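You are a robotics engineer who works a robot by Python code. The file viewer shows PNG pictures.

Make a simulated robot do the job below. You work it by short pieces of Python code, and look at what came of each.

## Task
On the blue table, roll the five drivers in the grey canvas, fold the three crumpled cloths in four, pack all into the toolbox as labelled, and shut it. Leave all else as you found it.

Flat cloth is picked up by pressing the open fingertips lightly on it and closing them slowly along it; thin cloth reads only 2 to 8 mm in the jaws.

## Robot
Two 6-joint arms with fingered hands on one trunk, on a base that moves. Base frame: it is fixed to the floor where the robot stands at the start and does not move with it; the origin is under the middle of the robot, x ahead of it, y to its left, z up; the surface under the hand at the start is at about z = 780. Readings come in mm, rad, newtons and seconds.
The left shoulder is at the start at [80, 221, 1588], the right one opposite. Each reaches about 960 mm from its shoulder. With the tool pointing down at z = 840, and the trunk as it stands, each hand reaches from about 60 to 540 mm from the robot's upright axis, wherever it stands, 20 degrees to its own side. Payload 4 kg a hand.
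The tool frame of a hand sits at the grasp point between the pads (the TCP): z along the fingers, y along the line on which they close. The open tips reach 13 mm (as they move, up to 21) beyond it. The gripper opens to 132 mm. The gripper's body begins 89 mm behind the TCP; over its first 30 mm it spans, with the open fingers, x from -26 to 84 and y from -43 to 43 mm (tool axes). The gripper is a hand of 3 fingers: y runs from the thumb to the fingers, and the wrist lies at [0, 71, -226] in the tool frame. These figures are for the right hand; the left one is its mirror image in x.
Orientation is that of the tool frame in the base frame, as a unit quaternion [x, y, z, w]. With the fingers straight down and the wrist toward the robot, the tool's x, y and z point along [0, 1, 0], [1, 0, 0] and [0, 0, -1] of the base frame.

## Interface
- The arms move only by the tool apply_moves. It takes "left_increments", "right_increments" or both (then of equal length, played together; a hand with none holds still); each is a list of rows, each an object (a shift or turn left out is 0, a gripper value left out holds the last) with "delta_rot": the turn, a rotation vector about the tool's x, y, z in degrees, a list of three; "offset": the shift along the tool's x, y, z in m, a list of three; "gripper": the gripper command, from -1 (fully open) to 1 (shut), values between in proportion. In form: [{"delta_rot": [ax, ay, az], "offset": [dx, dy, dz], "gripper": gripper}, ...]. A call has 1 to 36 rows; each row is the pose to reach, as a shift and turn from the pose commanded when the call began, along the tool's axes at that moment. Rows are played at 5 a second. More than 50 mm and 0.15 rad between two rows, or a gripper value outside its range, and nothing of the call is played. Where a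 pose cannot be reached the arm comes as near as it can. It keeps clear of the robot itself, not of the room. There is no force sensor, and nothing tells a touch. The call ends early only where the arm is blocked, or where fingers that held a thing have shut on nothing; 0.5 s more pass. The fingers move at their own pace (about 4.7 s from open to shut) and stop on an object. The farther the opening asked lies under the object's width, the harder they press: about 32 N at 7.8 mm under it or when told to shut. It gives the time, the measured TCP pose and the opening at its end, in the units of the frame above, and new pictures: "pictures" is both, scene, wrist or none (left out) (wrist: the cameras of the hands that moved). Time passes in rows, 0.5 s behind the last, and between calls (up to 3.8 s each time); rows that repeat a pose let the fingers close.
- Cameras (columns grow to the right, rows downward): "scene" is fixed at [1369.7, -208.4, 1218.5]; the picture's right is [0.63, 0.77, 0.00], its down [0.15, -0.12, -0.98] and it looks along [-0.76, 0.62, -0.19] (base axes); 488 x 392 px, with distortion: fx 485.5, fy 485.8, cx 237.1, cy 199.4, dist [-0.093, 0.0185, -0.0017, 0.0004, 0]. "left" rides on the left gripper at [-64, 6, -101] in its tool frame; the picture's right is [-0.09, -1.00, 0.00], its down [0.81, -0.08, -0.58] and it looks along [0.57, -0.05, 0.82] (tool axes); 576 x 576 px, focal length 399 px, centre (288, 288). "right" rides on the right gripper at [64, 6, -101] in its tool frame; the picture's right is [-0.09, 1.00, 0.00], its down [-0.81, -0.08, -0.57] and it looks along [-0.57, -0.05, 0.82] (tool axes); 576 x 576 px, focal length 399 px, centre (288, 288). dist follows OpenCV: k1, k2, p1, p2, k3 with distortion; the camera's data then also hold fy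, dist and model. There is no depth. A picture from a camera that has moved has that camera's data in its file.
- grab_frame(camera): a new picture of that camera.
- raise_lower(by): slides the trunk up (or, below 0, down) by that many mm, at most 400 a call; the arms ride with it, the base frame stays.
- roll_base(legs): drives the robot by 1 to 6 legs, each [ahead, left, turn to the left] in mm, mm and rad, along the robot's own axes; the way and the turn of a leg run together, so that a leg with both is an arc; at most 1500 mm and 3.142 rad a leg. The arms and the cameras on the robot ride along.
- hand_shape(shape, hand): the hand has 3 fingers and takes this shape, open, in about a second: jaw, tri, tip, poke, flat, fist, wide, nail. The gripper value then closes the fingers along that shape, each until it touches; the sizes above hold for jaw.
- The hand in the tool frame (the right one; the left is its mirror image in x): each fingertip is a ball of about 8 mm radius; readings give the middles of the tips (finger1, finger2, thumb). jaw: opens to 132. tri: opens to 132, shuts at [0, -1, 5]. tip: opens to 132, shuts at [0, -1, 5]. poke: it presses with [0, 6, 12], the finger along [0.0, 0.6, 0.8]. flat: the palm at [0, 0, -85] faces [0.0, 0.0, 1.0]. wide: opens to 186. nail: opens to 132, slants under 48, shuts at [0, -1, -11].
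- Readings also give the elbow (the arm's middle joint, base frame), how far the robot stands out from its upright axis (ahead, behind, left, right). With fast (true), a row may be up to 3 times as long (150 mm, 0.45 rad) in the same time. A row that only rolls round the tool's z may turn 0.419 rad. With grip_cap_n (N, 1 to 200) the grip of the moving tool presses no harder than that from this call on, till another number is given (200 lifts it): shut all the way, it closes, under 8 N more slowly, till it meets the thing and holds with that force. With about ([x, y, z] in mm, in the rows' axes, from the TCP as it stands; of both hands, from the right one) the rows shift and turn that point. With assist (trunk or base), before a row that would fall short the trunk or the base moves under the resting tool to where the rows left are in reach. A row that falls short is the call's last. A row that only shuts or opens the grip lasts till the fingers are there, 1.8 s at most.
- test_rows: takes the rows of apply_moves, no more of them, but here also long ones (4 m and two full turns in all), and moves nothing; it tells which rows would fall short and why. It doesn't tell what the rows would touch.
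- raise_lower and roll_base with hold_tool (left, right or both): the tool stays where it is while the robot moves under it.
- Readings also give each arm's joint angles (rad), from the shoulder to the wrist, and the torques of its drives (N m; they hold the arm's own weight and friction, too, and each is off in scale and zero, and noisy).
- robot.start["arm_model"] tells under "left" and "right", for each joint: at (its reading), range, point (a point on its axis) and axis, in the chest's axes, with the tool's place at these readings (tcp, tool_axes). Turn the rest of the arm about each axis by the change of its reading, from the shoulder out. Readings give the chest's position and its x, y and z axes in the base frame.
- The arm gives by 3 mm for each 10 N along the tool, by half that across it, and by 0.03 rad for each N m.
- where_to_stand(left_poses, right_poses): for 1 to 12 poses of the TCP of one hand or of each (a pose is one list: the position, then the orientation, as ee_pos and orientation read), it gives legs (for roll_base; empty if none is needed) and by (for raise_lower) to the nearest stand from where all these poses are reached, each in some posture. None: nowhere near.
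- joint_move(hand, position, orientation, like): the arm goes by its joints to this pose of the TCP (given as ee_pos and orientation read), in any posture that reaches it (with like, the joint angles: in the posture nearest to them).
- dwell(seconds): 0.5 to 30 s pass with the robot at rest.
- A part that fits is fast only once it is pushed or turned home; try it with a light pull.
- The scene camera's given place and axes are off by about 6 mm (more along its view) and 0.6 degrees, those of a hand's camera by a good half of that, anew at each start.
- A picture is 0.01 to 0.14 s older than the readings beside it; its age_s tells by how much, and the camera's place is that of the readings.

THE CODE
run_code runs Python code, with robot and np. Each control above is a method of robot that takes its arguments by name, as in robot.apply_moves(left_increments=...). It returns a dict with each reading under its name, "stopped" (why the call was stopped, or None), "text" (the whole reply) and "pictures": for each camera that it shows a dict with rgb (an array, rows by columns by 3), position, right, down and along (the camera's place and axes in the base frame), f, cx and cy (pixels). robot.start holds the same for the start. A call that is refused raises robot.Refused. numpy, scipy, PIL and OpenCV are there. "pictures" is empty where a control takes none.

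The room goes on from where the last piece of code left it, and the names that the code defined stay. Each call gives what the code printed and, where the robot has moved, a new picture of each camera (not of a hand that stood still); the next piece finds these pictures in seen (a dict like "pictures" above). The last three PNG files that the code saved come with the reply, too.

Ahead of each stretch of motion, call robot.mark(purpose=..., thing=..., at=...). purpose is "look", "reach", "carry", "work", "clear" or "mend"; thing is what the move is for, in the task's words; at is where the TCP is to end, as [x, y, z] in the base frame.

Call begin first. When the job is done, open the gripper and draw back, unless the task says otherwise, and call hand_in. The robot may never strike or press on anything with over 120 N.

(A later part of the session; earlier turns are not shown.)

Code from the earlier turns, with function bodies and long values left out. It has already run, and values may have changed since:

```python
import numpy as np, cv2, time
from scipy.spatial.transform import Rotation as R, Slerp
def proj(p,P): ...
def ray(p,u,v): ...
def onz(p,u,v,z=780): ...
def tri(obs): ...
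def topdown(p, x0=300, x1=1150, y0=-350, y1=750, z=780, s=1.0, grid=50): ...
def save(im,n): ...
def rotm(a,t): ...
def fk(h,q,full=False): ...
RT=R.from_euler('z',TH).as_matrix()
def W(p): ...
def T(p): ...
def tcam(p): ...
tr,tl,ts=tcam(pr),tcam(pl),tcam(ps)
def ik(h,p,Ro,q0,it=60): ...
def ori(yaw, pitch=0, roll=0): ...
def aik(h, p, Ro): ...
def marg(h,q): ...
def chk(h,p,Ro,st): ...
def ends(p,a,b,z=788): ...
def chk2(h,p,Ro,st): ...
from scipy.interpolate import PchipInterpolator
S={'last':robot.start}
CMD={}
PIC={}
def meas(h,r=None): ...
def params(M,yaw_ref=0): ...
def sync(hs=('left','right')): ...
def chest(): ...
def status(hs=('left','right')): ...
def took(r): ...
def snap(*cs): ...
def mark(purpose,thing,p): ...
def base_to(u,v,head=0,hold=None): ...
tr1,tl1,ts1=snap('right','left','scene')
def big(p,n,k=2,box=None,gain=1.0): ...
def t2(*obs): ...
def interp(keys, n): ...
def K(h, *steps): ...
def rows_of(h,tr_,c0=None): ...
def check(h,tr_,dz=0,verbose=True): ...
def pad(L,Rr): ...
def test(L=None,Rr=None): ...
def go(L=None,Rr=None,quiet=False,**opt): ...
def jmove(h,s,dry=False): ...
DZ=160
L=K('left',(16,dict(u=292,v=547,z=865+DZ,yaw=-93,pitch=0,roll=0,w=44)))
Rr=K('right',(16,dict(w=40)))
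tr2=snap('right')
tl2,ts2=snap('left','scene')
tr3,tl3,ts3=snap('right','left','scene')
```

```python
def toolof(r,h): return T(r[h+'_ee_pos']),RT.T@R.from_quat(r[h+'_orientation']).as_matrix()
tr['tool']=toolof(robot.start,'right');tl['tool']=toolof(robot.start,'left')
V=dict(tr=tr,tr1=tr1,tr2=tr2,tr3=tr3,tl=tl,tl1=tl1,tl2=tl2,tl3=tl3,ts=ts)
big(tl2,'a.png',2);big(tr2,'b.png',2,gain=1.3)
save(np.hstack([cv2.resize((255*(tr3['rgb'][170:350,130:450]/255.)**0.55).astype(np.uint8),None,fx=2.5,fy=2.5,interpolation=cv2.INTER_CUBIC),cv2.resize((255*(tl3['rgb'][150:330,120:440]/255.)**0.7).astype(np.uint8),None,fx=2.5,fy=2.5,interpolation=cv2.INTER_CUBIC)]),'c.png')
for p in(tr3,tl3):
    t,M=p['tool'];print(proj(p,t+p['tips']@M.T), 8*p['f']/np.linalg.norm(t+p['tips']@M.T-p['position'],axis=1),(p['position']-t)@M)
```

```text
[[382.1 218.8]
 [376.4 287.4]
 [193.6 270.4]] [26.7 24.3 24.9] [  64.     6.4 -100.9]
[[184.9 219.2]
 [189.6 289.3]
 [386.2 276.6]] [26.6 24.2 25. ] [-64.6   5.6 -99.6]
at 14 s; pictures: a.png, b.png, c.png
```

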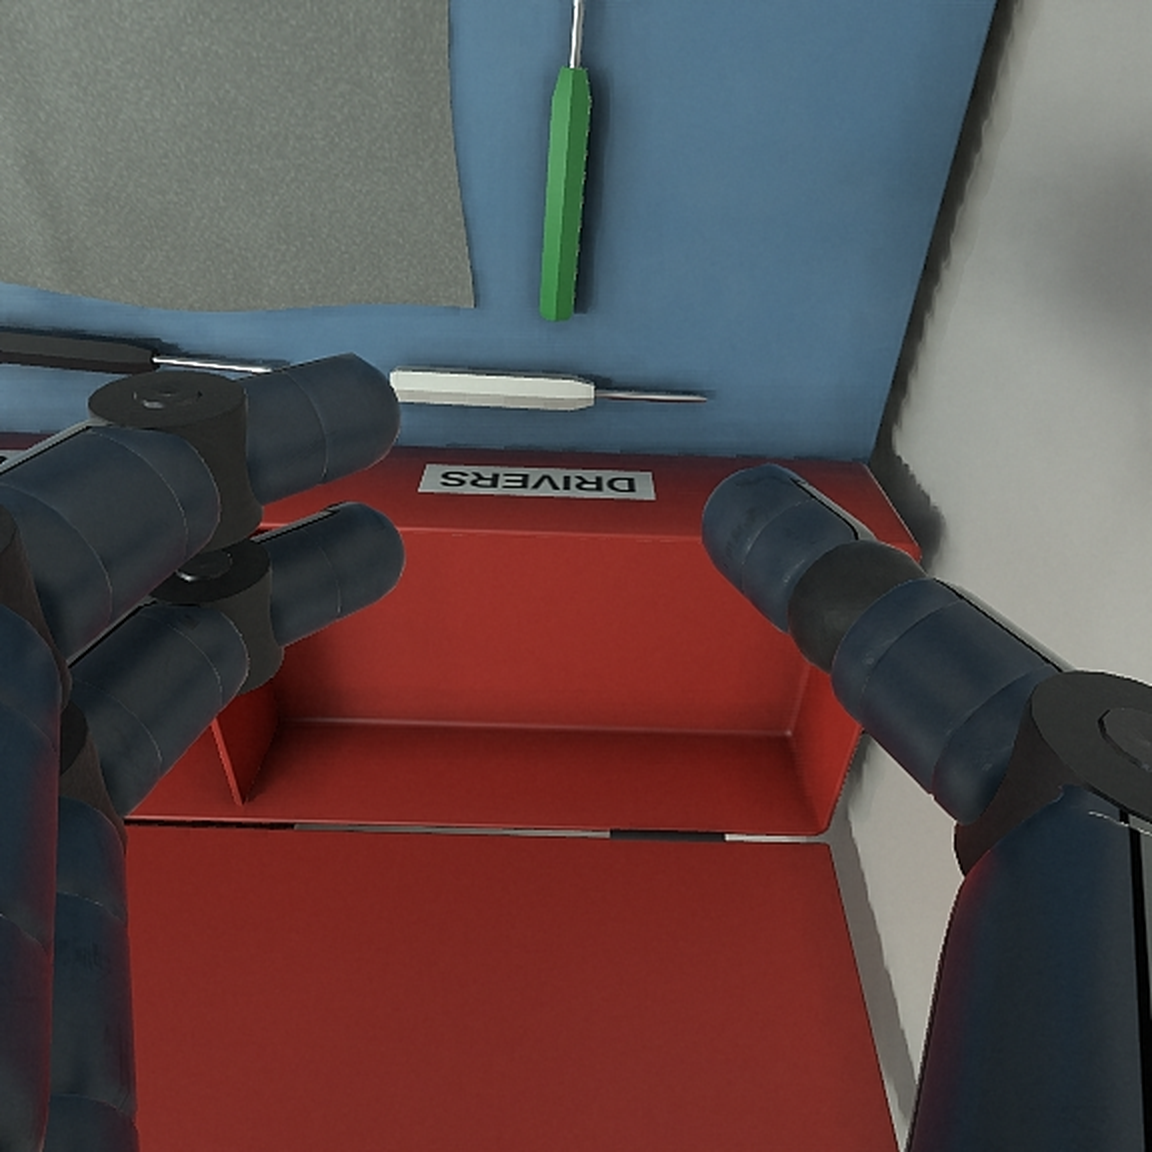

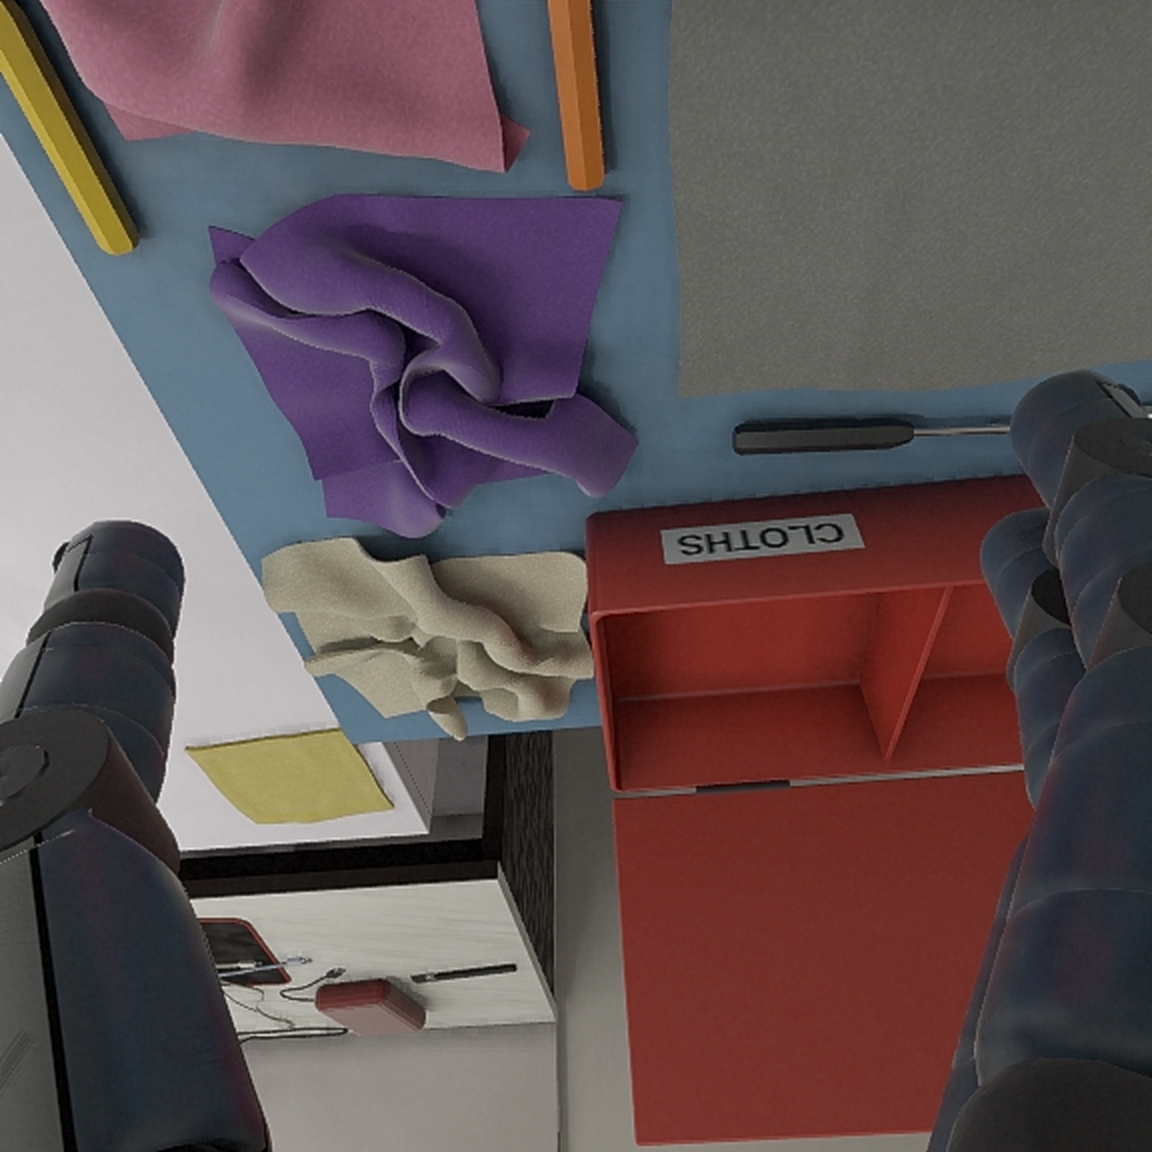

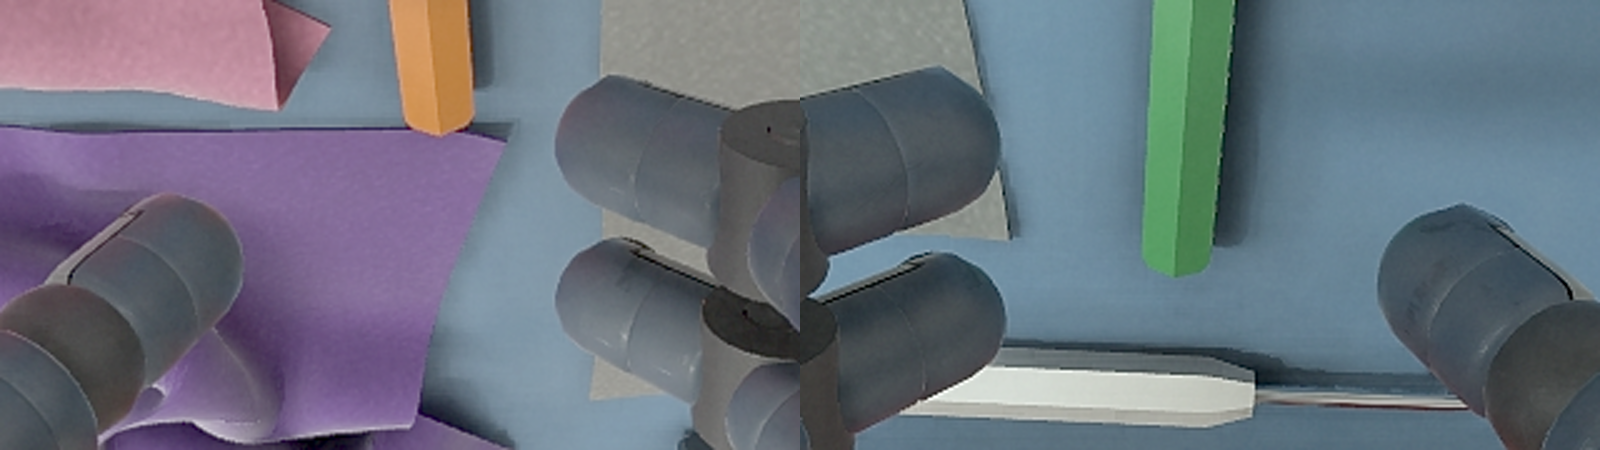

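```python
from scipy.optimize import least_squares
# observations in 2x pixels
LM={
'purpleA':dict(tr1=(379,431),tr2=(623,201),tr3=(667,452)),
'purpleB':dict(tr=(598,262),tr2=(208,226),tr3=(38,480)),
'purpleC':dict(tr=(870,209),tr1=(622,609),tr2=(327,516)),
'purpleD':dict(tl=(834,104),tr1=(559,409),tr2=(638,441),tr3=(672,700)),
'pinkA':dict(tr=(191,30),tr1=(117,467),ts=(180,637)),
'pinkB':dict(tr=(547,304),tr1=(382,642),tr2=(128,141)),
'pinkC':dict(tr2=(530,132),tr3=(525,363),ts=(243,702)),
'canvFR':dict(tl=(886,165),tr1=(518,383),tr2=(679,396),tr3=(732,660)),
'canvFL':dict(tl=(788,679),tl2=(474,307),tl3=(408,491)),
'canvNR':dict(tr1=(67,412),ts=(209,622)),
'cl1':dict(tl=(704,129),tr2=(662,531),tr3=(702,808)),
'cl2':dict(tl=(680,130),tr2=(667,564),tr3=(706,869)),
'cl3':dict(tl=(686,391),tr2=(854,514)),
'cl4':dict(tl=(666,392),tr2=(865,548)),
'dr1':dict(tl=(669,633),tl2=(426,464),tl3=(338,724)),
'dr2':dict(tl=(651,650),tl2=(418,491),tl3=(316,795)),
'dr3':dict(tl=(662,768),tl2=(652,472),tl3=(694,734)),
'dr4':dict(tl=(644,787),tl2=(655,500),tl3=(704,805)),
'ytip':dict(tr=(401,370),tr1=(270,673),ts=(8,713)),
'otip':dict(tr=(269,19),tr1=(178,472),ts=(196,648)),
'btip':dict(tl=(753,532),tr1=(537,85)),
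'bneck':dict(tl=(771,441),tr1=(541,189),tr2=(914,433),tl2=(153,359)),
'wtip':dict(tl=(710,792),tl1=(1076,445),tl2=(707,399)),
'wneck':dict(tl=(717,738),tl2=(595,395),tl3=(606,618)),
'gneck':dict(tl=(939,791),tl2=(574,68),tl3=(571,111),ts=(535,601)),
'oneck':dict(tr1=(243,464),tr3=(572,21),ts=(220,663)),
'lidL':dict(tl=(141,1030),tl1=(124,725),ts=(948,409)),
'lidR':dict(tr2=(636,1144),ts=(637,537)),
'divB':dict(tl=(339,424),tr1=(990,135),tl2=(243,803),tr2=(887,758)),
'tabFR':dict(tr1=(911,642),tr2=(356,742)),
'wtab':dict(tr=(455,777),tr1=(316,915)),
}
TIPOBS={'tr3':[(378.8,228.8),(376.8,289.6),(202.8,272.8)],'tl3':[(173.6,205.2),(178,275.6),(376.4,260)]}
CAL={c:np.zeros(6) for c in('right','left','scene')}
def camname(n): return {'r':'right','l':'left','s':'scene'}[n[1]]
def fix(p,x):
    q=dict(p);B=np.c_[p['right'],p['down'],p['along']];q['position']=p['position']+B@x[:3]
    B=B@R.from_rotvec(np.radians(x[3:])).as_matrix();q['right'],q['down'],q['along']=B.T;return q
def bundle():
    names=list(LM);X0=np.array([tri([(V[v],a/2,b/2) for v,(a,b) in LM[n].items()])[0] for n in names])
    def f(x,det=False):
        cal=dict(right=x[:6],left=x[6:12],scene=x[12:18]);X=x[18:].reshape(-1,3);C={v:fix(V[v],cal[camname(v)]) for v in V};res=[];D={}
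        for n,P in zip(names,X):
            for v,o in LM[n].items():
                e=proj(C[v],P)-np.array(o)/2;d=np.linalg.norm(P-C[v]['position']);res+=list(e/np.hypot(0.7,0.7*400/d));D[n,v]=e
        for v,o in TIPOBS.items():
            t,M=V[v]['tool'];e=proj(C[v],t+V[v]['tips']@M.T)-o;res+=list(e.ravel()/4);D['tips',v]=e
        for k,s in((0,1),(6,1),(12,1.8)): res+=list(x[k:k+3]/(3.5*s))+list(x[k+3:k+6]/(0.35*s))
        return (cal,dict(zip(names,X)),D) if det else np.array(res)
    s=least_squares(f,np.r_[np.zeros(18),X0.ravel()],loss='soft_l1');return f(s.x,True)
CAL,XL,D=bundle()
for c in CAL: print(c,np.round(CAL[c],2).tolist())
for n in XL: print(n,XL[n],{v:np.round(D[n,v],1).tolist() for v in LM[n]})
print(D['tips','tr3'],D['tips','tl3'])
```

```text
right [-1.12, -0.82, -6.57, -0.04, 0.02, 0.12]
left [2.57, 4.29, 2.57, 0.22, 0.05, 0.02]
scene [-0.65, 2.04, 1.96, 0.39, -0.47, -0.0]
purpleA [231.  232.6 789.3] {'tr1': [-0.2, -0.4], 'tr2': [0.4, -0.0], 'tr3': [-1.1, 0.3]}
purpleB [225.7  65.5 784.2] {'tr': [-0.2, 1.4], 'tr2': [0.8, -0.1], 'tr3': [0.1, 0.2]}
purpleC [385.   63.3 784.7] {'tr': [-0.1, 1.0], 'tr1': [-0.1, -0.1], 'tr2': [1.1, 0.1]}
purpleD [352.7 234.7 783.4] {'tl': [-0.3, -0.7], 'tr1': [-0.2, -0.2], 'tr2': [0.4, -0.5], 'tr3': [0.2, 0.3]}
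pinkA [ 44.4 221.9 790.3] {'tr': [-0.0, -0.3], 'tr1': [0.1, 0.1], 'ts': [-0.4, 0.1]}
pinkB [190.9  51.  789.5] {'tr': [-0.4, -0.3], 'tr1': [0.2, -0.4], 'tr2': [-0.5, 0.3]}
pinkC [203.1 199.5 786.6] {'tr2': [0.5, -0.6], 'tr3': [-1.4, 0.7], 'ts': [0.5, 0.1]}
canvFR [328.6 255.3 784.3] {'tl': [0.5, 0.0], 'tr1': [0.3, -0.0], 'tr2': [0.3, 0.7], 'tr3': [-0.2, -0.3]}
canvFL [330.6 508.  787.2] {'tl': [0.8, -0.1], 'tl2': [0.3, 0.2], 'tl3': [-0.1, 0.5]}
canvNR [ 28.8 264.7 789.9] {'tr1': [0.2, -0.3], 'ts': [-0.4, -0.3]}
cl1 [396.7 243.6 805.2] {'tl': [-0.1, 0.2], 'tr2': [-0.1, -0.3], 'tr3': [-0.2, 0.2]}
cl2 [397.1 242.8 829.4] {'tl': [-0.1, -0.0], 'tr2': [-1.1, -0.1], 'tr3': [1.0, 0.0]}
cl3 [396.2 347.  805.9] {'tl': [0.1, -2.6], 'tr2': [2.9, 0.1]}
cl4 [396.  342.7 830.6] {'tl': [-0.0, 0.3], 'tr2': [-0.3, -0.0]}
dr1 [395.  486.5 806.4] {'tl': [0.6, -0.2], 'tl2': [0.3, 0.3], 'tl3': [-0.1, 0.3]}
dr2 [397.4 485.8 828. ] {'tl': [-0.3, 0.7], 'tl2': [-0.4, 0.9], 'tl3': [-0.1, -1.9]}
dr3 [393.2 586.7 808.5] {'tl': [-0.0, -0.3], 'tl2': [-0.2, -0.5], 'tl3': [0.5, 0.6]}
dr4 [396.5 586.8 829.4] {'tl': [-0.5, 0.6], 'tl2': [-0.1, 0.3], 'tl3': [-0.3, -1.0]}
ytip [ 92.1  29.8 794.2] {'tr': [0.3, 0.2], 'tr1': [-0.3, -0.2], 'ts': [0.1, 0.0]}
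otip [ 87.2 217.4 794.7] {'tr': [0.6, 0.2], 'tr1': [-0.6, -0.4], 'ts': [-0.0, -0.2]}
btip [360.3 420.  793.5] {'tl': [-0.6, -0.4], 'tr1': [-0.6, -0.2]}
bneck [356.5 370.4 793.1] {'tl': [0.5, -0.7], 'tr1': [-0.7, -0.1], 'tr2': [0.1, 0.4], 'tl2': [0.3, 0.6]}
wtip [365.  608.8 792.9] {'tl': [0.6, 0.1], 'tl1': [-0.5, 0.5], 'tl2': [-1.1, -0.0]}
wneck [364.2 560.5 794.5] {'tl': [0.7, -0.3], 'tl2': [0.2, -0.1], 'tl3': [0.0, 1.0]}
gneck [244.1 546.8 793.3] {'tl': [-0.4, 0.4], 'tl2': [0.0, 0.2], 'tl3': [-0.2, -0.5], 'ts': [-0.3, 0.4]}
oneck [134.5 217.8 794.7] {'tr1': [0.3, 0.5], 'tr3': [0.1, -0.5], 'ts': [0.6, -0.0]}
lidL [ 615.8  695.  1042.8] {'tl': [-0.9, -0.2], 'tl1': [0.9, 0.2], 'ts': [0.1, -0.2]}
lidR [ 617.1  204.1 1042.3] {'tr2': [0.1, 0.1], 'ts': [-0.1, 0.2]}
divB [577.  383.3 847.8] {'tl': [-0.5, -0.4], 'tr1': [-0.2, -0.2], 'tl2': [0.0, -0.3], 'tr2': [0.2, 0.1]}
tabFR [617.1   8.  782.3] {'tr1': [-0.1, -0.6], 'tr2': [-0.4, 0.3]}
wtab [ -15.7 -419.6  729. ] {'tr': [0.1, 0.1], 'tr1': [-0.2, -0.1]}
[[ 1.6 -4.1]
 [-1.6 -0.2]
 [-1.2  0.9]] [[-0.5 -1.3]
 [ 1.   1.6]
 [ 3.   3.7]]
at 14 s; pictures: none, as the robot has not moved
```

```python
ZT=785.5
RAW=[]
def snap(*cs):
    out=[]
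    for c in cs:
        r=robot.grab_frame(camera=c);p=tcam(r['pictures'][c])
        if c!='scene': p['tool']=meas(c);p['tips']=np.array(S['last'][c+'_fingertips'])
        RAW.append((c,p));q=fix(p,CAL[c]);q['raw']=p;PIC[c]=q;out.append(q)
    return out if len(out)>1 else out[0]
C={v:fix(V[v],CAL[camname(v)]) for v in V}
def resync(hs=('left','right')):
    for h in hs: CMD[h][:3]=meas(h)[0]
za=ZT+8
print('green',ends(C['tl2'],(557,312),(574,68),za),ends(C['tl3'],(542,508),(571,111),za))
print('orange',ends(C['tr3'],(611,432),(572,21),za),ends(C['tr1'],(370,453),(243,464),za))
print('white',ends(C['tl2'],(390,385),(595,395),za))
print('black',ends(C['tr2'],(734,439),(914,433),za),ends(C['tr1'],(549,340),(541,189),za))
print('yellow',ends(C['tr'],(613,324),(475,354),za))
print('canvas corners',[onz(C['ts'],u/2,v/2,ZT+2).round() for u,v in((388,566),(209,622))])
save(np.hstack([topdown(C['tl2'],200,420,300,640,z=ZT+2,s=2.5,grid=20),topdown(C['tr3'],130,350,110,330,z=ZT+2,s=2.5,grid=20)]),'b.png')
```

```text
green (array([329.3, 542.8, 793.5]), array([243.9, 546.7, 793.5]), 85.5, 177.4) (array([330.3, 542.5, 793.5]), array([244.2, 546.8, 793.5]), 86.2, 177.1)
orange (array([219.8, 219.2, 793.5]), array([134.9, 217.8, 793.5]), 84.9, -179.1) (array([222.6, 218.5, 793.5]), array([133.8, 218.1, 793.5]), 88.8, -179.7)
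white (array([363.6, 470.8, 793.5]), array([364.7, 560.3, 793.5]), 89.6, 89.3)
black (array([349.6, 281.1, 793.5]), array([355.7, 370. , 793.5]), 89.1, 86.1) (array([352.2, 284.9, 793.5]), array([357.3, 370.3, 793.5]), 85.6, 86.6)
yellow (array([228.7,  31.7, 793.5]), array([140.5,  30.5, 793.5]), 88.2, -179.2)
canvas corners [array([ 31., 515., 788.]), array([ 26., 267., 788.])]
at 14 s; pictures: b.png
```

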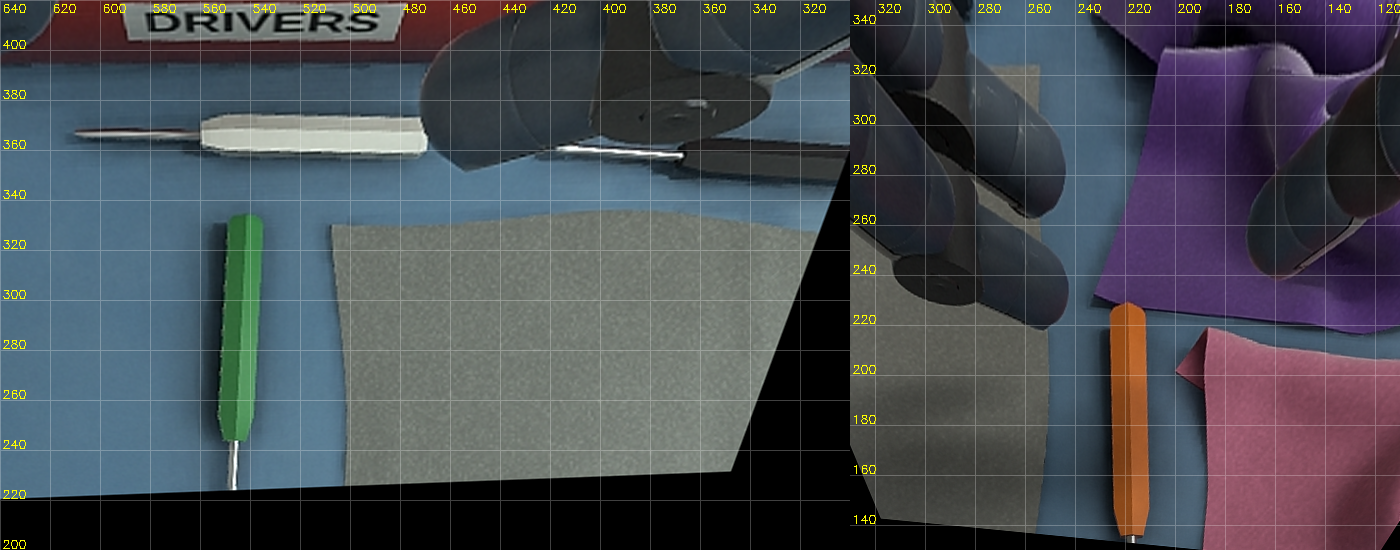

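```python
resync()
L=K('left',(4,dict(u=304,v=543.8,z=822,yaw=-92.8,w=30)),(4,dict(z=ZT+14.2,w=28)))
Rr=K('right',(4,dict(u=176,v=219.8,z=824,yaw=90.6,pitch=7,w=25)),(4,dict(z=ZT+15.7,pitch=6)))
mark('reach','green and orange drivers',L[-1])
go(L,Rr)
a,b=snap('right','left')
```

```text
left: 8 rows, step 14 mm 0.001 rad, margin 0.28, dq 0.06, elbow v 525, bad []
right: 8 rows, step 12 mm 0.027 rad, margin 0.13, dq 0.04, elbow v 128, bad []
left: at [304.3 543.3 799.8] ang [-93.2  -0.1  -0.2] err [ 0.3 -0.5  0.1] [-0.4 -0.1 -0.2] w 28.7 (cmd 28) tips [[-11.9, 22.0, 4.3], [11.7, 21.6, 4.7], [-0.8, -23.0, 4.4]]
    q [-0.152, 0.325, 0.0, 1.189, -0.693, -1.587, -1.461] tq [-2.66, 20.56, 0.42, 9.55, -0.55, -0.14, 0.06]
right: at [176.  220.4 800.5] ang [90.5  6.1 -0.2] err [-0.   0.6 -0.7] [-0.1  0.1 -0.2] w 24.5 (cmd 25) tips [[12.3, 20.0, 5.0], [-11.7, 20.3, 5.5], [0.4, -20.6, 3.7]]
    q [-0.499, 0.017, 0.0, 1.583, -0.681, -1.829, -1.141] tq [1.31, 7.54, -0.34, 6.34, -0.15, -0.08, -0.03]
t 15.8 chest [-267.6  326.7 1427.7] stopped None
at 16 s; pictures: scene, right, left
```

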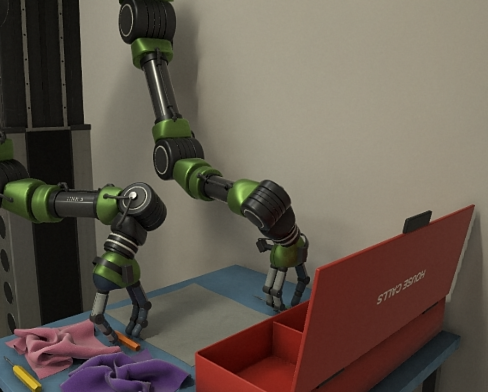

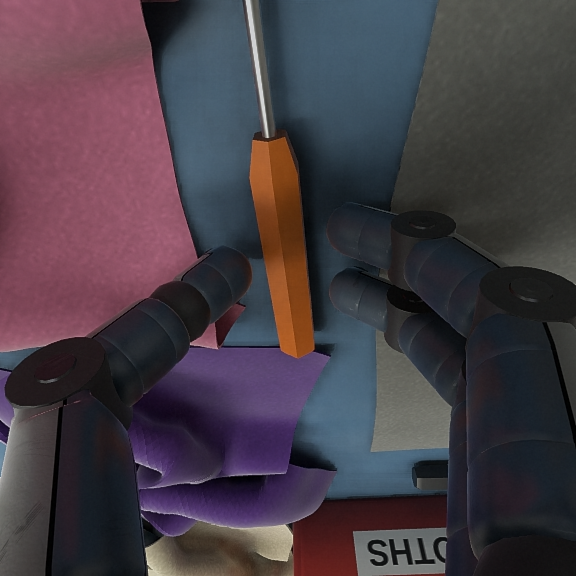

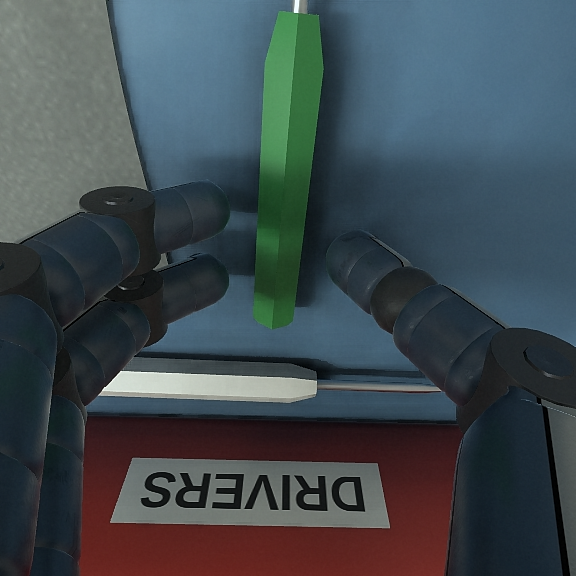

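```python
mark('reach','green and orange drivers',CMD['left'])
go(K('left',(1,dict(w=0)),(2,{})),K('right',(1,dict(w=0,v=218.5)),(2,{})),grip_cap_n=12)
a,b,c=snap('right','left','scene')
big(c,'a.png',5,(70,230,330,380))
L=K('left',(4,dict(z=835)),(10,dict(u=290,v=560,z=865,yaw=-150)))
Rr=K('right',(4,dict(z=840,pitch=7)),(12,dict(u=256,v=420,z=835,yaw=177,pitch=0,roll=6)),(4,dict(u=258,v=427.5,z=ZT+18,yaw=180.6)))
test(L,Rr)
```

```text
left: 3 rows, step 0 mm 0.000 rad, margin 0.43, dq 0.00, elbow v 523, bad []
right: 3 rows, step 1 mm 0.000 rad, margin 0.19, dq 0.00, elbow v 127, bad []
left: at [304.  543.2 800.3] ang [-93.2  -0.1  -0.2] err [ 0.  -0.6  0.6] [-0.4 -0.1 -0.2] w 8.3 (cmd 0) tips [[-12.7, 10.7, 6.1], [12.3, 11.2, 6.5], [-0.2, -15.7, 3.7]]
    q [-0.152, 0.325, 0.0, 1.189, -0.691, -1.588, -1.461] tq [-1.97, 20.99, 0.51, 8.27, -0.48, -0.11, -0.02]
right: at [175.8 218.4 800.6] ang [90.5  6.1 -0.2] err [-0.2 -0.1 -0.6] [-0.1  0.1 -0.2] w 5.8 (cmd 0) tips [[12.4, 10.8, 5.9], [-12.5, 11.4, 4.9], [0.0, -13.7, 3.6]]
    q [-0.496, 0.014, 0.0, 1.587, -0.682, -1.826, -1.145] tq [0.01, 7.13, -1.07, 5.68, -0.16, -0.27, -0.04]
t 17.0 chest [-267.9  326.8 1427.8] stopped None
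left: 20 rows, step 10 mm 0.142 rad, margin 0.34, dq 0.14, elbow v 542, bad []
right: 20 rows, step 26 mm 0.182 rad, margin 0.11, dq 0.13, elbow v 193, bad []
every row is in reach
left fingertips at the last pose, as now bent (base frame): [[651.0, 499.0, 858.0], [665.0, 480.0, 858.0], [679.0, 505.0, 860.0]]
right fingertips at the last pose, as now bent (base frame): [[640.0, 348.0, 795.0], [637.0, 372.0, 799.0], [662.0, 363.0, 799.0]]
at 17 s; pictures: scene, right, left, a.png
```

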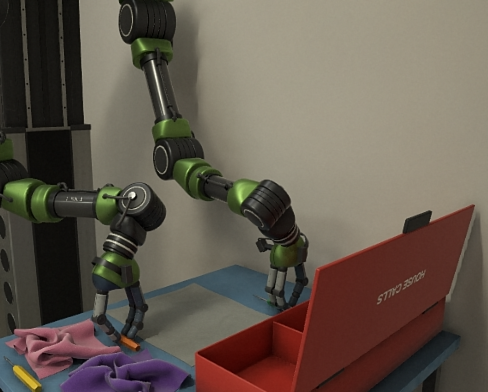

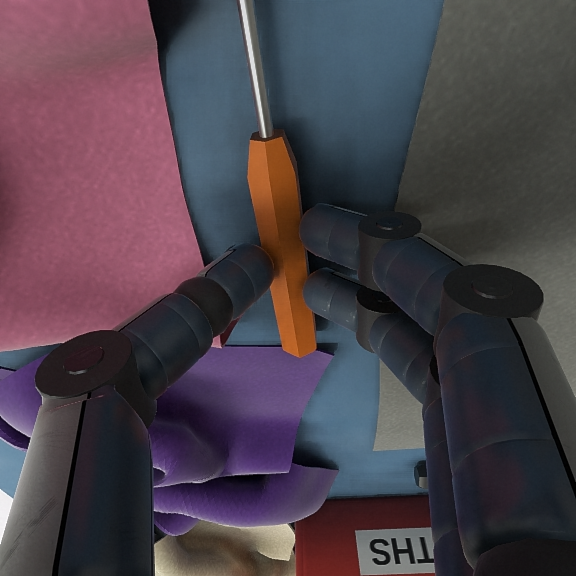

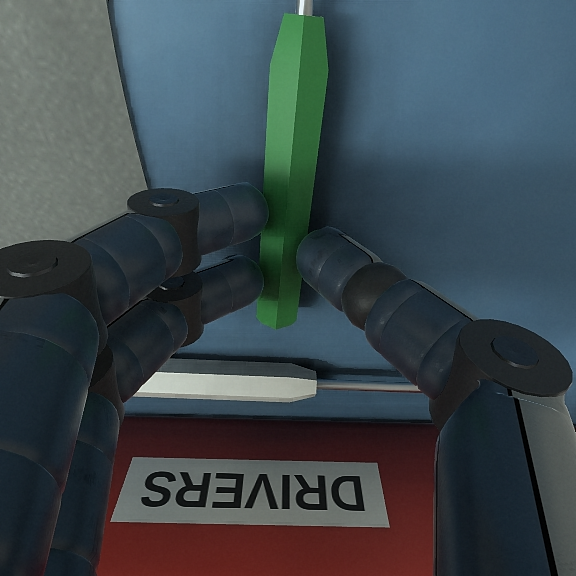

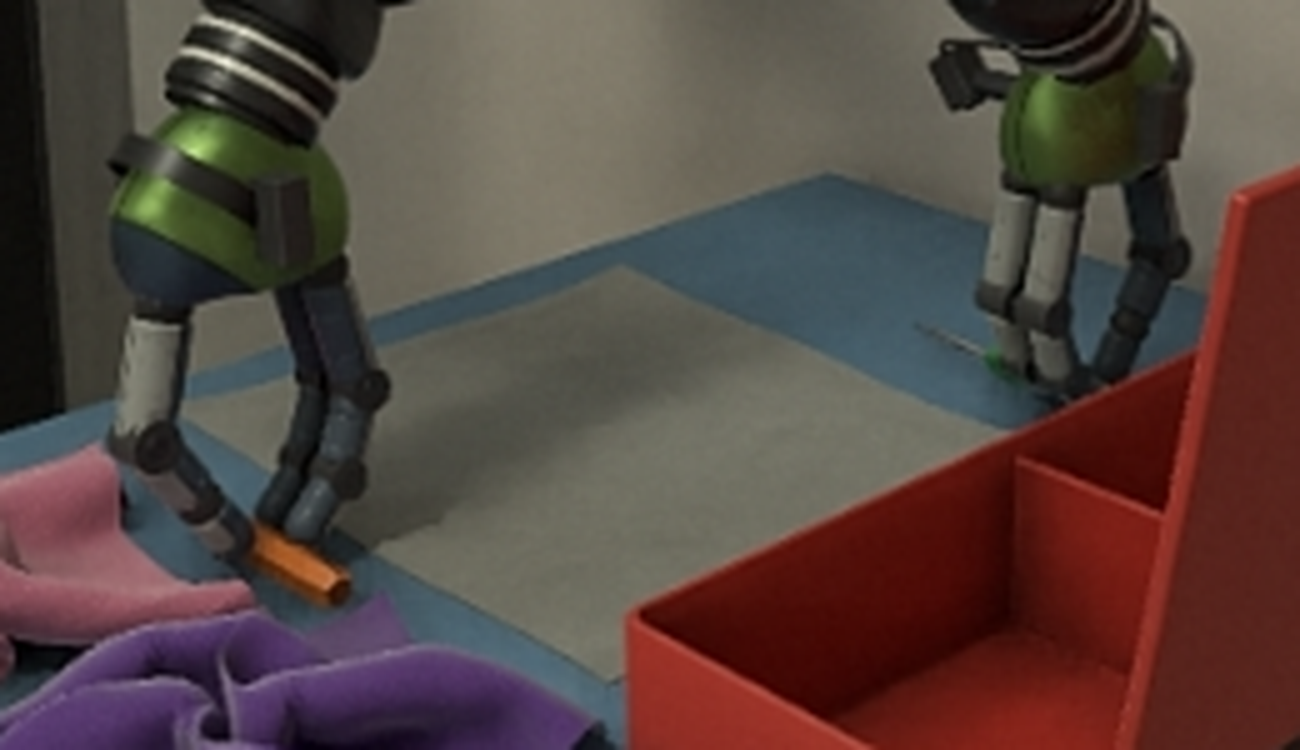

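```python
print([c for c,_ in RAW])
tr4,tl4,tr5,tl5=[RAW[i][1] for i in range(4)]
V.update(tr4=tr4,tl4=tl4,tr5=tr5,tl5=tl5)
big(tr4,'a.png',2,gain=1.3);big(tl4,'b.png',2)
C={v:fix(V[v],CAL[camname(v)]) for v in V}
print(t2((C['tr3'],572,21),(C['tr4'],538,275)))
print(t2((C['tl3'],571,111),(C['tl4'],599,26),(C['tl2'],574,68)))
```

```text
['right', 'left', 'right', 'left', 'scene']
(array([134.8, 218. , 794.2]), array([0.6, 0.8]))
(array([244.4, 546.8, 789. ]), array([0.5, 1. , 0.5]))
at 17 s; pictures: a.png, b.png
```

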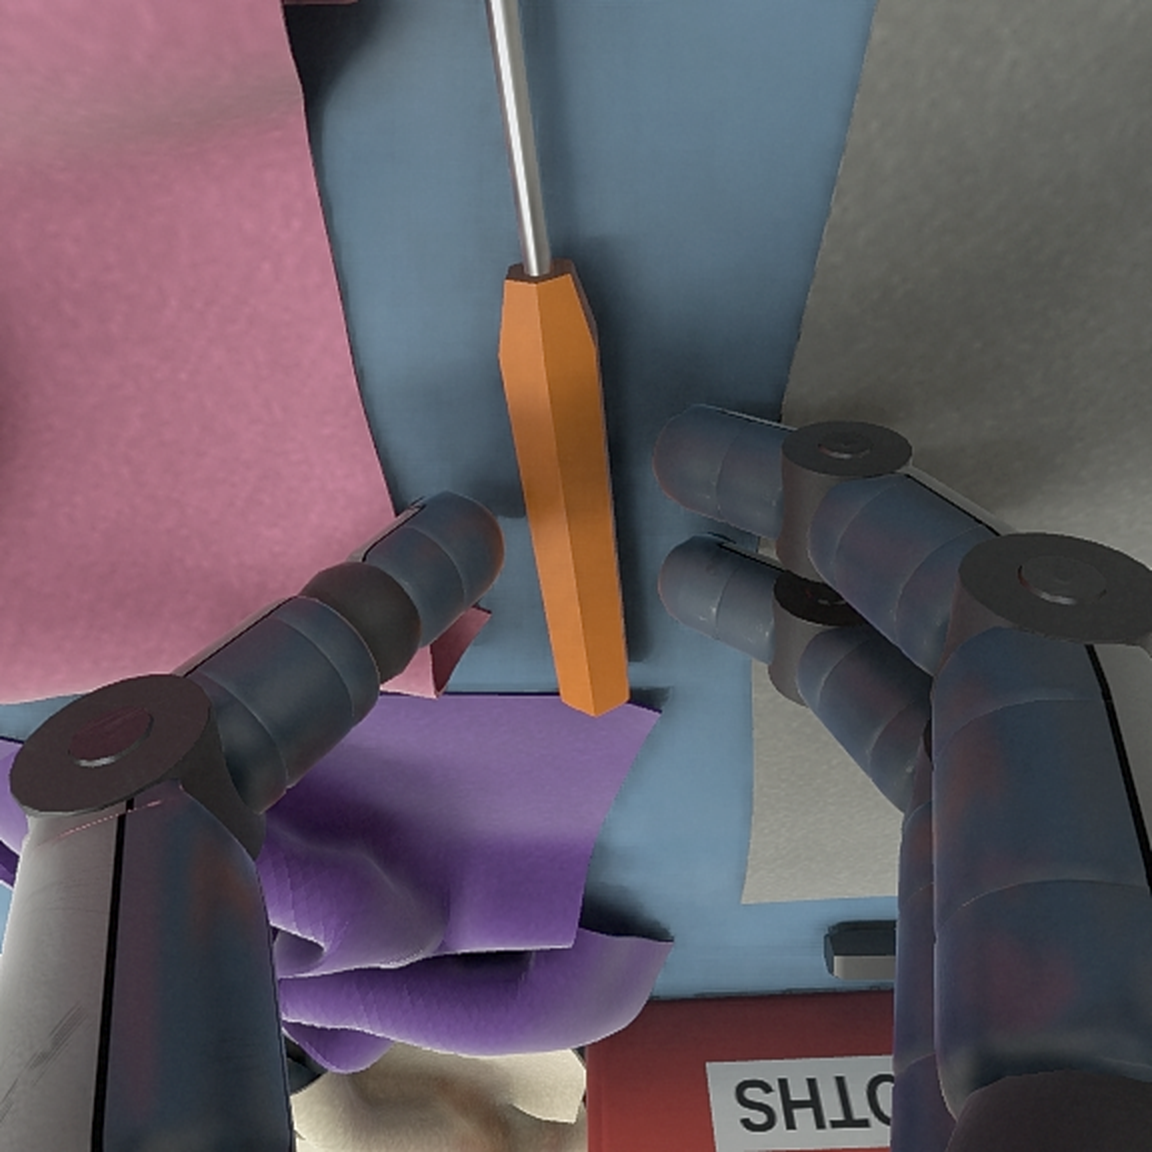

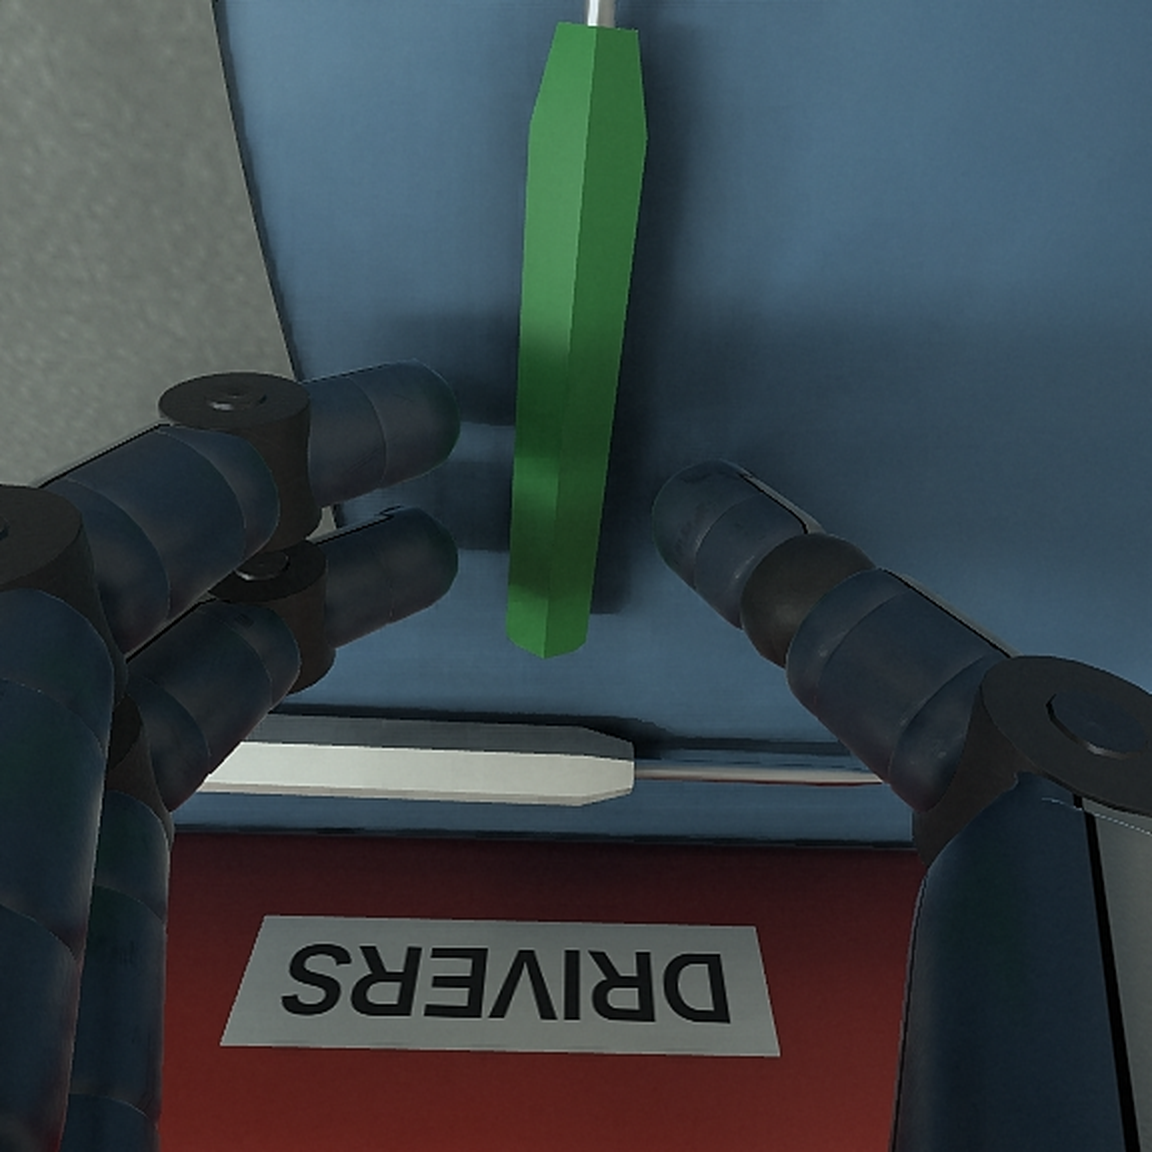

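```python
LM['purpleA']['tr4']=(661,710);LM['purpleD']['tr4']=(674,941);LM['pinkC']['tr4']=(491,613);LM['canvFR']['tr4']=(742,903)
LM['cl1']['tr4']=(706,1063);LM['oneck']['tr4']=(537,271);LM['gneck']['tl4']=(599,27);LM['wneck']['tl4']=(635,770)
LM['dr1']['tl4']=(266,915);LM['dr2']['tl4']=(219,1045);LM['dr3']['tl4']=(754,926);LM['dr4']['tl4']=(780,1056)
LM['gbutt']=dict(tl2=(557,321),tl3=(542,522),tl4=(546,658))
LM['obutt']=dict(tr2=(587,190),tr3=(612,448),tr4=(595,716))
del LM['cl3']
TIPOBS['tr4']=[(354,233),(354,291),(226,272)];TIPOBS['tl4']=[(202,207),(204,279),(351,257)]
CAL,XL,D=bundle()
for c in CAL: print(c,np.round(CAL[c],2).tolist())
for n in XL: print(n,XL[n],{v:np.round(D[n,v],1).tolist() for v in LM[n]})
print([D['tips',v] for v in TIPOBS])
C={v:fix(V[v],CAL[camname(v)]) for v in V}
for v,a_,b_ in(('tr4',(500,358),(606,380)),('tl4',(529,124),(647,138))):
    for z in(788,792,796): print(v,z,np.linalg.norm(onz(C[v],a_[0]/2,a_[1]/2,z)-onz(C[v],b_[0]/2,a_[1]/2,z)))
```

```text
right [-1.51, -1.21, -5.86, -0.03, 0.07, 0.2]
left [2.87, 4.41, 2.78, 0.23, 0.01, 0.02]
scene [-0.64, 3.36, 1.16, 0.41, -0.47, -0.1]
purpleA [231.2 232.7 788.5] {'tr1': [-0.2, -0.3], 'tr2': [0.5, 0.0], 'tr3': [-0.6, 0.3], 'tr4': [-0.4, -0.1]}
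purpleB [225.9  65.4 783.2] {'tr': [-0.2, 1.4], 'tr2': [0.5, -0.1], 'tr3': [0.2, 0.2]}
purpleC [385.2  63.1 783.6] {'tr': [-0.2, 0.9], 'tr1': [0.0, -0.1], 'tr2': [1.0, 0.2]}
purpleD [352.8 234.9 783.1] {'tl': [-0.3, -0.6], 'tr1': [-0.4, -0.1], 'tr2': [0.7, -0.4], 'tr3': [1.0, 0.7], 'tr4': [-1.0, -0.3]}
pinkA [ 44.5 222.  788.7] {'tr': [-0.1, -0.3], 'tr1': [0.1, 0.1], 'ts': [-0.4, 0.1]}
pinkB [191.1  51.  788.3] {'tr': [-0.5, -0.4], 'tr1': [0.3, -0.4], 'tr2': [-0.6, 0.3]}
pinkC [203.6 199.8 784.8] {'tr2': [0.8, -0.7], 'tr3': [-0.4, -0.0], 'ts': [0.7, 0.3], 'tr4': [-1.4, 1.0]}
canvFR [328.7 255.4 783.8] {'tl': [0.5, -0.1], 'tr1': [0.2, -0.0], 'tr2': [0.5, 0.7], 'tr3': [0.3, -0.2], 'tr4': [-0.5, -0.1]}
canvFL [330.7 508.2 787.1] {'tl': [0.8, -0.1], 'tl2': [0.3, 0.2], 'tl3': [-0.2, 0.5]}
canvNR [ 28.8 264.8 788.3] {'tr1': [0.2, -0.3], 'ts': [-0.4, -0.3]}
cl1 [396.9 243.7 804.5] {'tl': [-0.1, 0.0], 'tr2': [-0.0, -0.3], 'tr3': [0.2, 0.2], 'tr4': [-0.3, -0.1]}
cl2 [397.3 242.9 828.6] {'tl': [-0.1, -0.2], 'tr2': [-1.0, -0.1], 'tr3': [1.4, 0.0]}
cl4 [396.2 342.8 830.2] {'tl': [-0.0, 0.1], 'tr2': [-0.1, -0.0]}
dr1 [395.3 486.8 806.1] {'tl': [0.5, -0.1], 'tl2': [0.6, 0.4], 'tl3': [0.3, 0.3], 'tl4': [-1.0, -0.2]}
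dr2 [396.3 486.4 830.2] {'tl': [-0.2, 2.6], 'tl2': [-0.2, 1.0], 'tl3': [-0.7, 0.0], 'tl4': [0.1, -1.6]}
dr3 [393.8 586.7 807.4] {'tl': [-0.0, -1.0], 'tl2': [-0.4, -0.6], 'tl3': [-0.1, -0.1], 'tl4': [1.5, 0.8]}
dr4 [395.8 586.7 830.6] {'tl': [-0.3, 1.5], 'tl2': [-0.0, 0.2], 'tl3': [-0.2, 0.1], 'tl4': [-0.5, -0.8]}
ytip [ 92.   29.6 792.4] {'tr': [0.2, 0.2], 'tr1': [-0.2, -0.2], 'ts': [0.0, -0.1]}
otip [ 87.3 217.4 793.2] {'tr': [0.6, 0.2], 'tr1': [-0.5, -0.4], 'ts': [-0.0, -0.2]}
btip [360.5 420.1 793.3] {'tl': [-0.7, -0.5], 'tr1': [-0.8, -0.2]}
bneck [356.6 370.4 792.8] {'tl': [0.5, -0.9], 'tr1': [-0.9, 0.0], 'tr2': [0.2, 0.5], 'tl2': [0.4, 0.6]}
wtip [365.1 608.9 792.8] {'tl': [0.6, 0.2], 'tl1': [-0.5, 0.4], 'tl2': [-1.1, -0.0]}
wneck [364.6 560.6 793.3] {'tl': [0.8, -0.9], 'tl2': [0.3, -0.3], 'tl3': [-0.1, 0.2], 'tl4': [0.5, 1.3]}
gneck [244.5 547.  792.8] {'tl': [-0.6, 0.1], 'tl2': [0.2, 0.6], 'tl3': [-0.2, 0.1], 'ts': [-0.3, 0.3], 'tl4': [0.0, -2.3]}
oneck [134.7 217.8 793.2] {'tr1': [0.4, 0.6], 'tr3': [0.3, -1.0], 'ts': [0.6, 0.0], 'tr4': [-0.2, 0.6]}
lidL [ 616.1  695.4 1042.6] {'tl': [-0.8, -0.3], 'tl1': [0.8, 0.2], 'ts': [0.0, -0.3]}
lidR [ 617.7  203.7 1041.4] {'tr2': [0.1, 0.2], 'ts': [-0.1, 0.2]}
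divB [577.1 383.2 847.6] {'tl': [-0.5, -0.6], 'tr1': [-0.2, -0.2], 'tl2': [-0.0, -0.4], 'tr2': [0.4, 0.2]}
tabFR [617.3   7.8 781.3] {'tr1': [-0.1, -0.8], 'tr2': [-0.4, 0.4]}
wtab [ -16.2 -420.6  726.9] {'tr': [0.1, 0.0], 'tr1': [-0.1, -0.0]}
gbutt [331.6 542.8 798.3] {'tl2': [-0.2, -0.0], 'tl3': [-0.1, 0.1], 'tl4': [0.5, -0.1]}
obutt [222.7 218.9 795.8] {'tr2': [0.4, -0.1], 'tr3': [-0.0, 0.3], 'tr4': [-0.6, -0.2]}
[array([[ 3. , -3.2],
       [-0.3,  0.9],
       [-0.9,  2.2]]), array([[-1.5, -1.8],
       [ 0.2,  1.3],
       [ 2.5,  3.3]]), array([[-0.9, -6. ],
       [-0.1, -1. ],
       [ 2. ,  0.7]]), array([[-0.4,  3.1],
       [ 1.4,  0.3],
       [ 1.9, -0.1]])]
tr4 788 15.611689727177826
tr4 792 15.041943089628928
tr4 796 14.472196452080006
tl4 788 14.428991964689478
tl4 792 13.912045659706948
tl4 796 13.39509935472453
at 17 s; pictures: none, as the robot has not moved
```

```python
ZT=784.0
L=K('left',(2,dict(dz=8)),(3,dict(z=838)),(11,dict(u=290,v=560,z=860,yaw=-150)))
Rr=K('right',(2,dict(dz=8)),(3,dict(z=836,pitch=7,yaw=95)),(14,dict(u=257,v=426,z=822,yaw=180,pitch=0,roll=6)))
mark('carry','orange driver',[258,427.5,802])
go(L,Rr)
a,b,c=snap('right','left','scene')
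```

```text
left: 19 rows, step 13 mm 0.129 rad, margin 0.34, dq 0.13, elbow v 542, bad []
right: 19 rows, step 23 mm 0.141 rad, margin 0.15, dq 0.10, elbow v 191, bad []
STOPPED stopped in row 6 (left hand): the held thing left the tool; the commanded pose is now the measured one
left: at [304.  543.8 840.8] ang [-94.1  -0.1  -0.2] err [ 14.  -16.2 -19.2] [55.9 -0.1 -0.2] w 0.0 (cmd 0) tips [[-11.3, 3.2, 5.1], [11.9, 1.8, 4.8], [0.5, -6.0, 2.7]]
    q [-0.152, 0.309, 0.0, 1.332, -0.696, -1.676, -1.555] tq [-2.92, 20.67, 0.36, 9.55, -0.59, 0.04, 0.04]
right: at [176.7 221.  834.9] ang [97.5  6.7 -0.2] err [ -80.3 -205.    12.9] [-82.5   6.7  -6.2] w 0.0 (cmd 0) tips [[12.3, 1.9, 3.6], [-12.9, 1.5, 4.8], [-0.4, -4.6, 2.5]]
    q [-0.511, -0.01, 0.0, 1.71, -0.726, -1.831, -1.293] tq [-0.89, 7.17, -0.68, 6.27, -0.28, -0.11, -0.11]
t 18.6 chest [-267.5  326.7 1427.7] stopped stopped in row 6 (left hand): the held thing left the tool; the commanded pose is now the measured one
Traceback (most recent call last):
  File "code18", line 6, in <module>
    go(L,Rr)
    ~~^^^^^^
  File "code8", line 76, in go
    print('STOPPED',r['stopped']);status([h for h,_ in hs]);raise RuntimeError('stopped')
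                                                            ^^^^^^^^^^^^^^^^^^^^^^^^^^^^^
RuntimeError: stopped
at 19 s; pictures: scene, right, left
```

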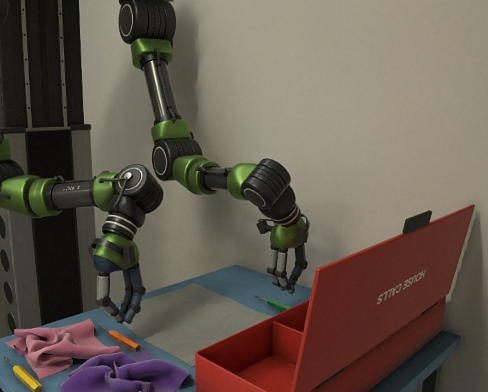

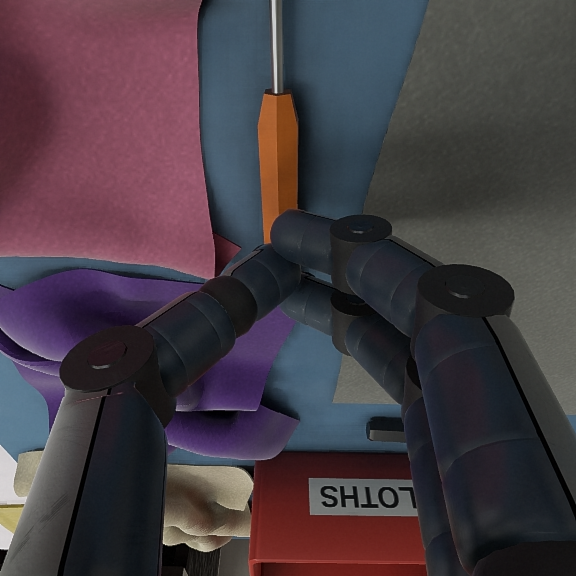

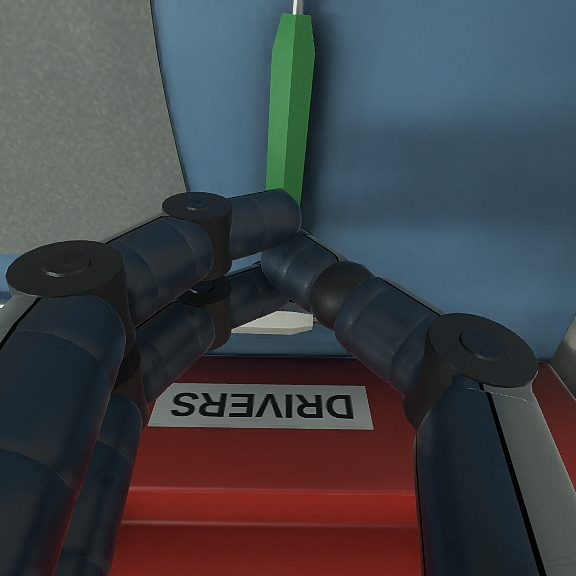

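```python
sync()
a,b=snap('right','left')
print(onz(a,278,93,791),onz(b,298,14,791))
L=K('left',(5,dict(u=304,v=544.5,z=812,yaw=-92.8,w=27)),(4,dict(z=794.5)))
Rr=K('right',(5,dict(u=176,v=219.3,z=812,yaw=90.6,pitch=2,w=25)),(4,dict(z=794.5,pitch=0)))
mark('mend','green and orange drivers',L[-1])
go(L,Rr)
a,b=snap('right','left')
```

```text
[136.  215.1 791. ] [245.2 548.9 791. ]
left: 9 rows, step 7 mm 0.006 rad, margin 0.35, dq 0.02, elbow v 524, bad []
right: 9 rows, step 5 mm 0.038 rad, margin 0.12, dq 0.03, elbow v 136, bad []
left: at [303.6 545.  794.9] ang [-93.   -0.2  -0.2] err [-0.4  0.5  0.4] [-0.2 -0.1  0. ] w 26.2 (cmd 27) tips [[-12.2, 22.0, 4.3], [12.4, 21.3, 4.9], [0.0, -21.5, 3.9]]
    q [-0.148, 0.328, 0.0, 1.169, -0.691, -1.578, -1.452] tq [-3.08, 20.4, 0.8, 8.77, -0.55, -0.09, 0.08]
right: at [175.8 219.  794.6] ang [90.5  0.1 -0.1] err [-0.2 -0.3  0.1] [-0.1  0.1  0. ] w 24.7 (cmd 25) tips [[12.1, 19.4, 5.0], [-11.8, 20.2, 5.4], [-0.4, -22.6, 4.0]]
    q [-0.468, 0.072, 0.0, 1.506, -0.649, -1.866, -1.211] tq [0.31, 7.97, -0.84, 4.84, -0.31, -0.27, 0.19]
t 24.0 chest [-267.3  326.9 1427.7] stopped None
at 24 s; pictures: scene, right, left
```

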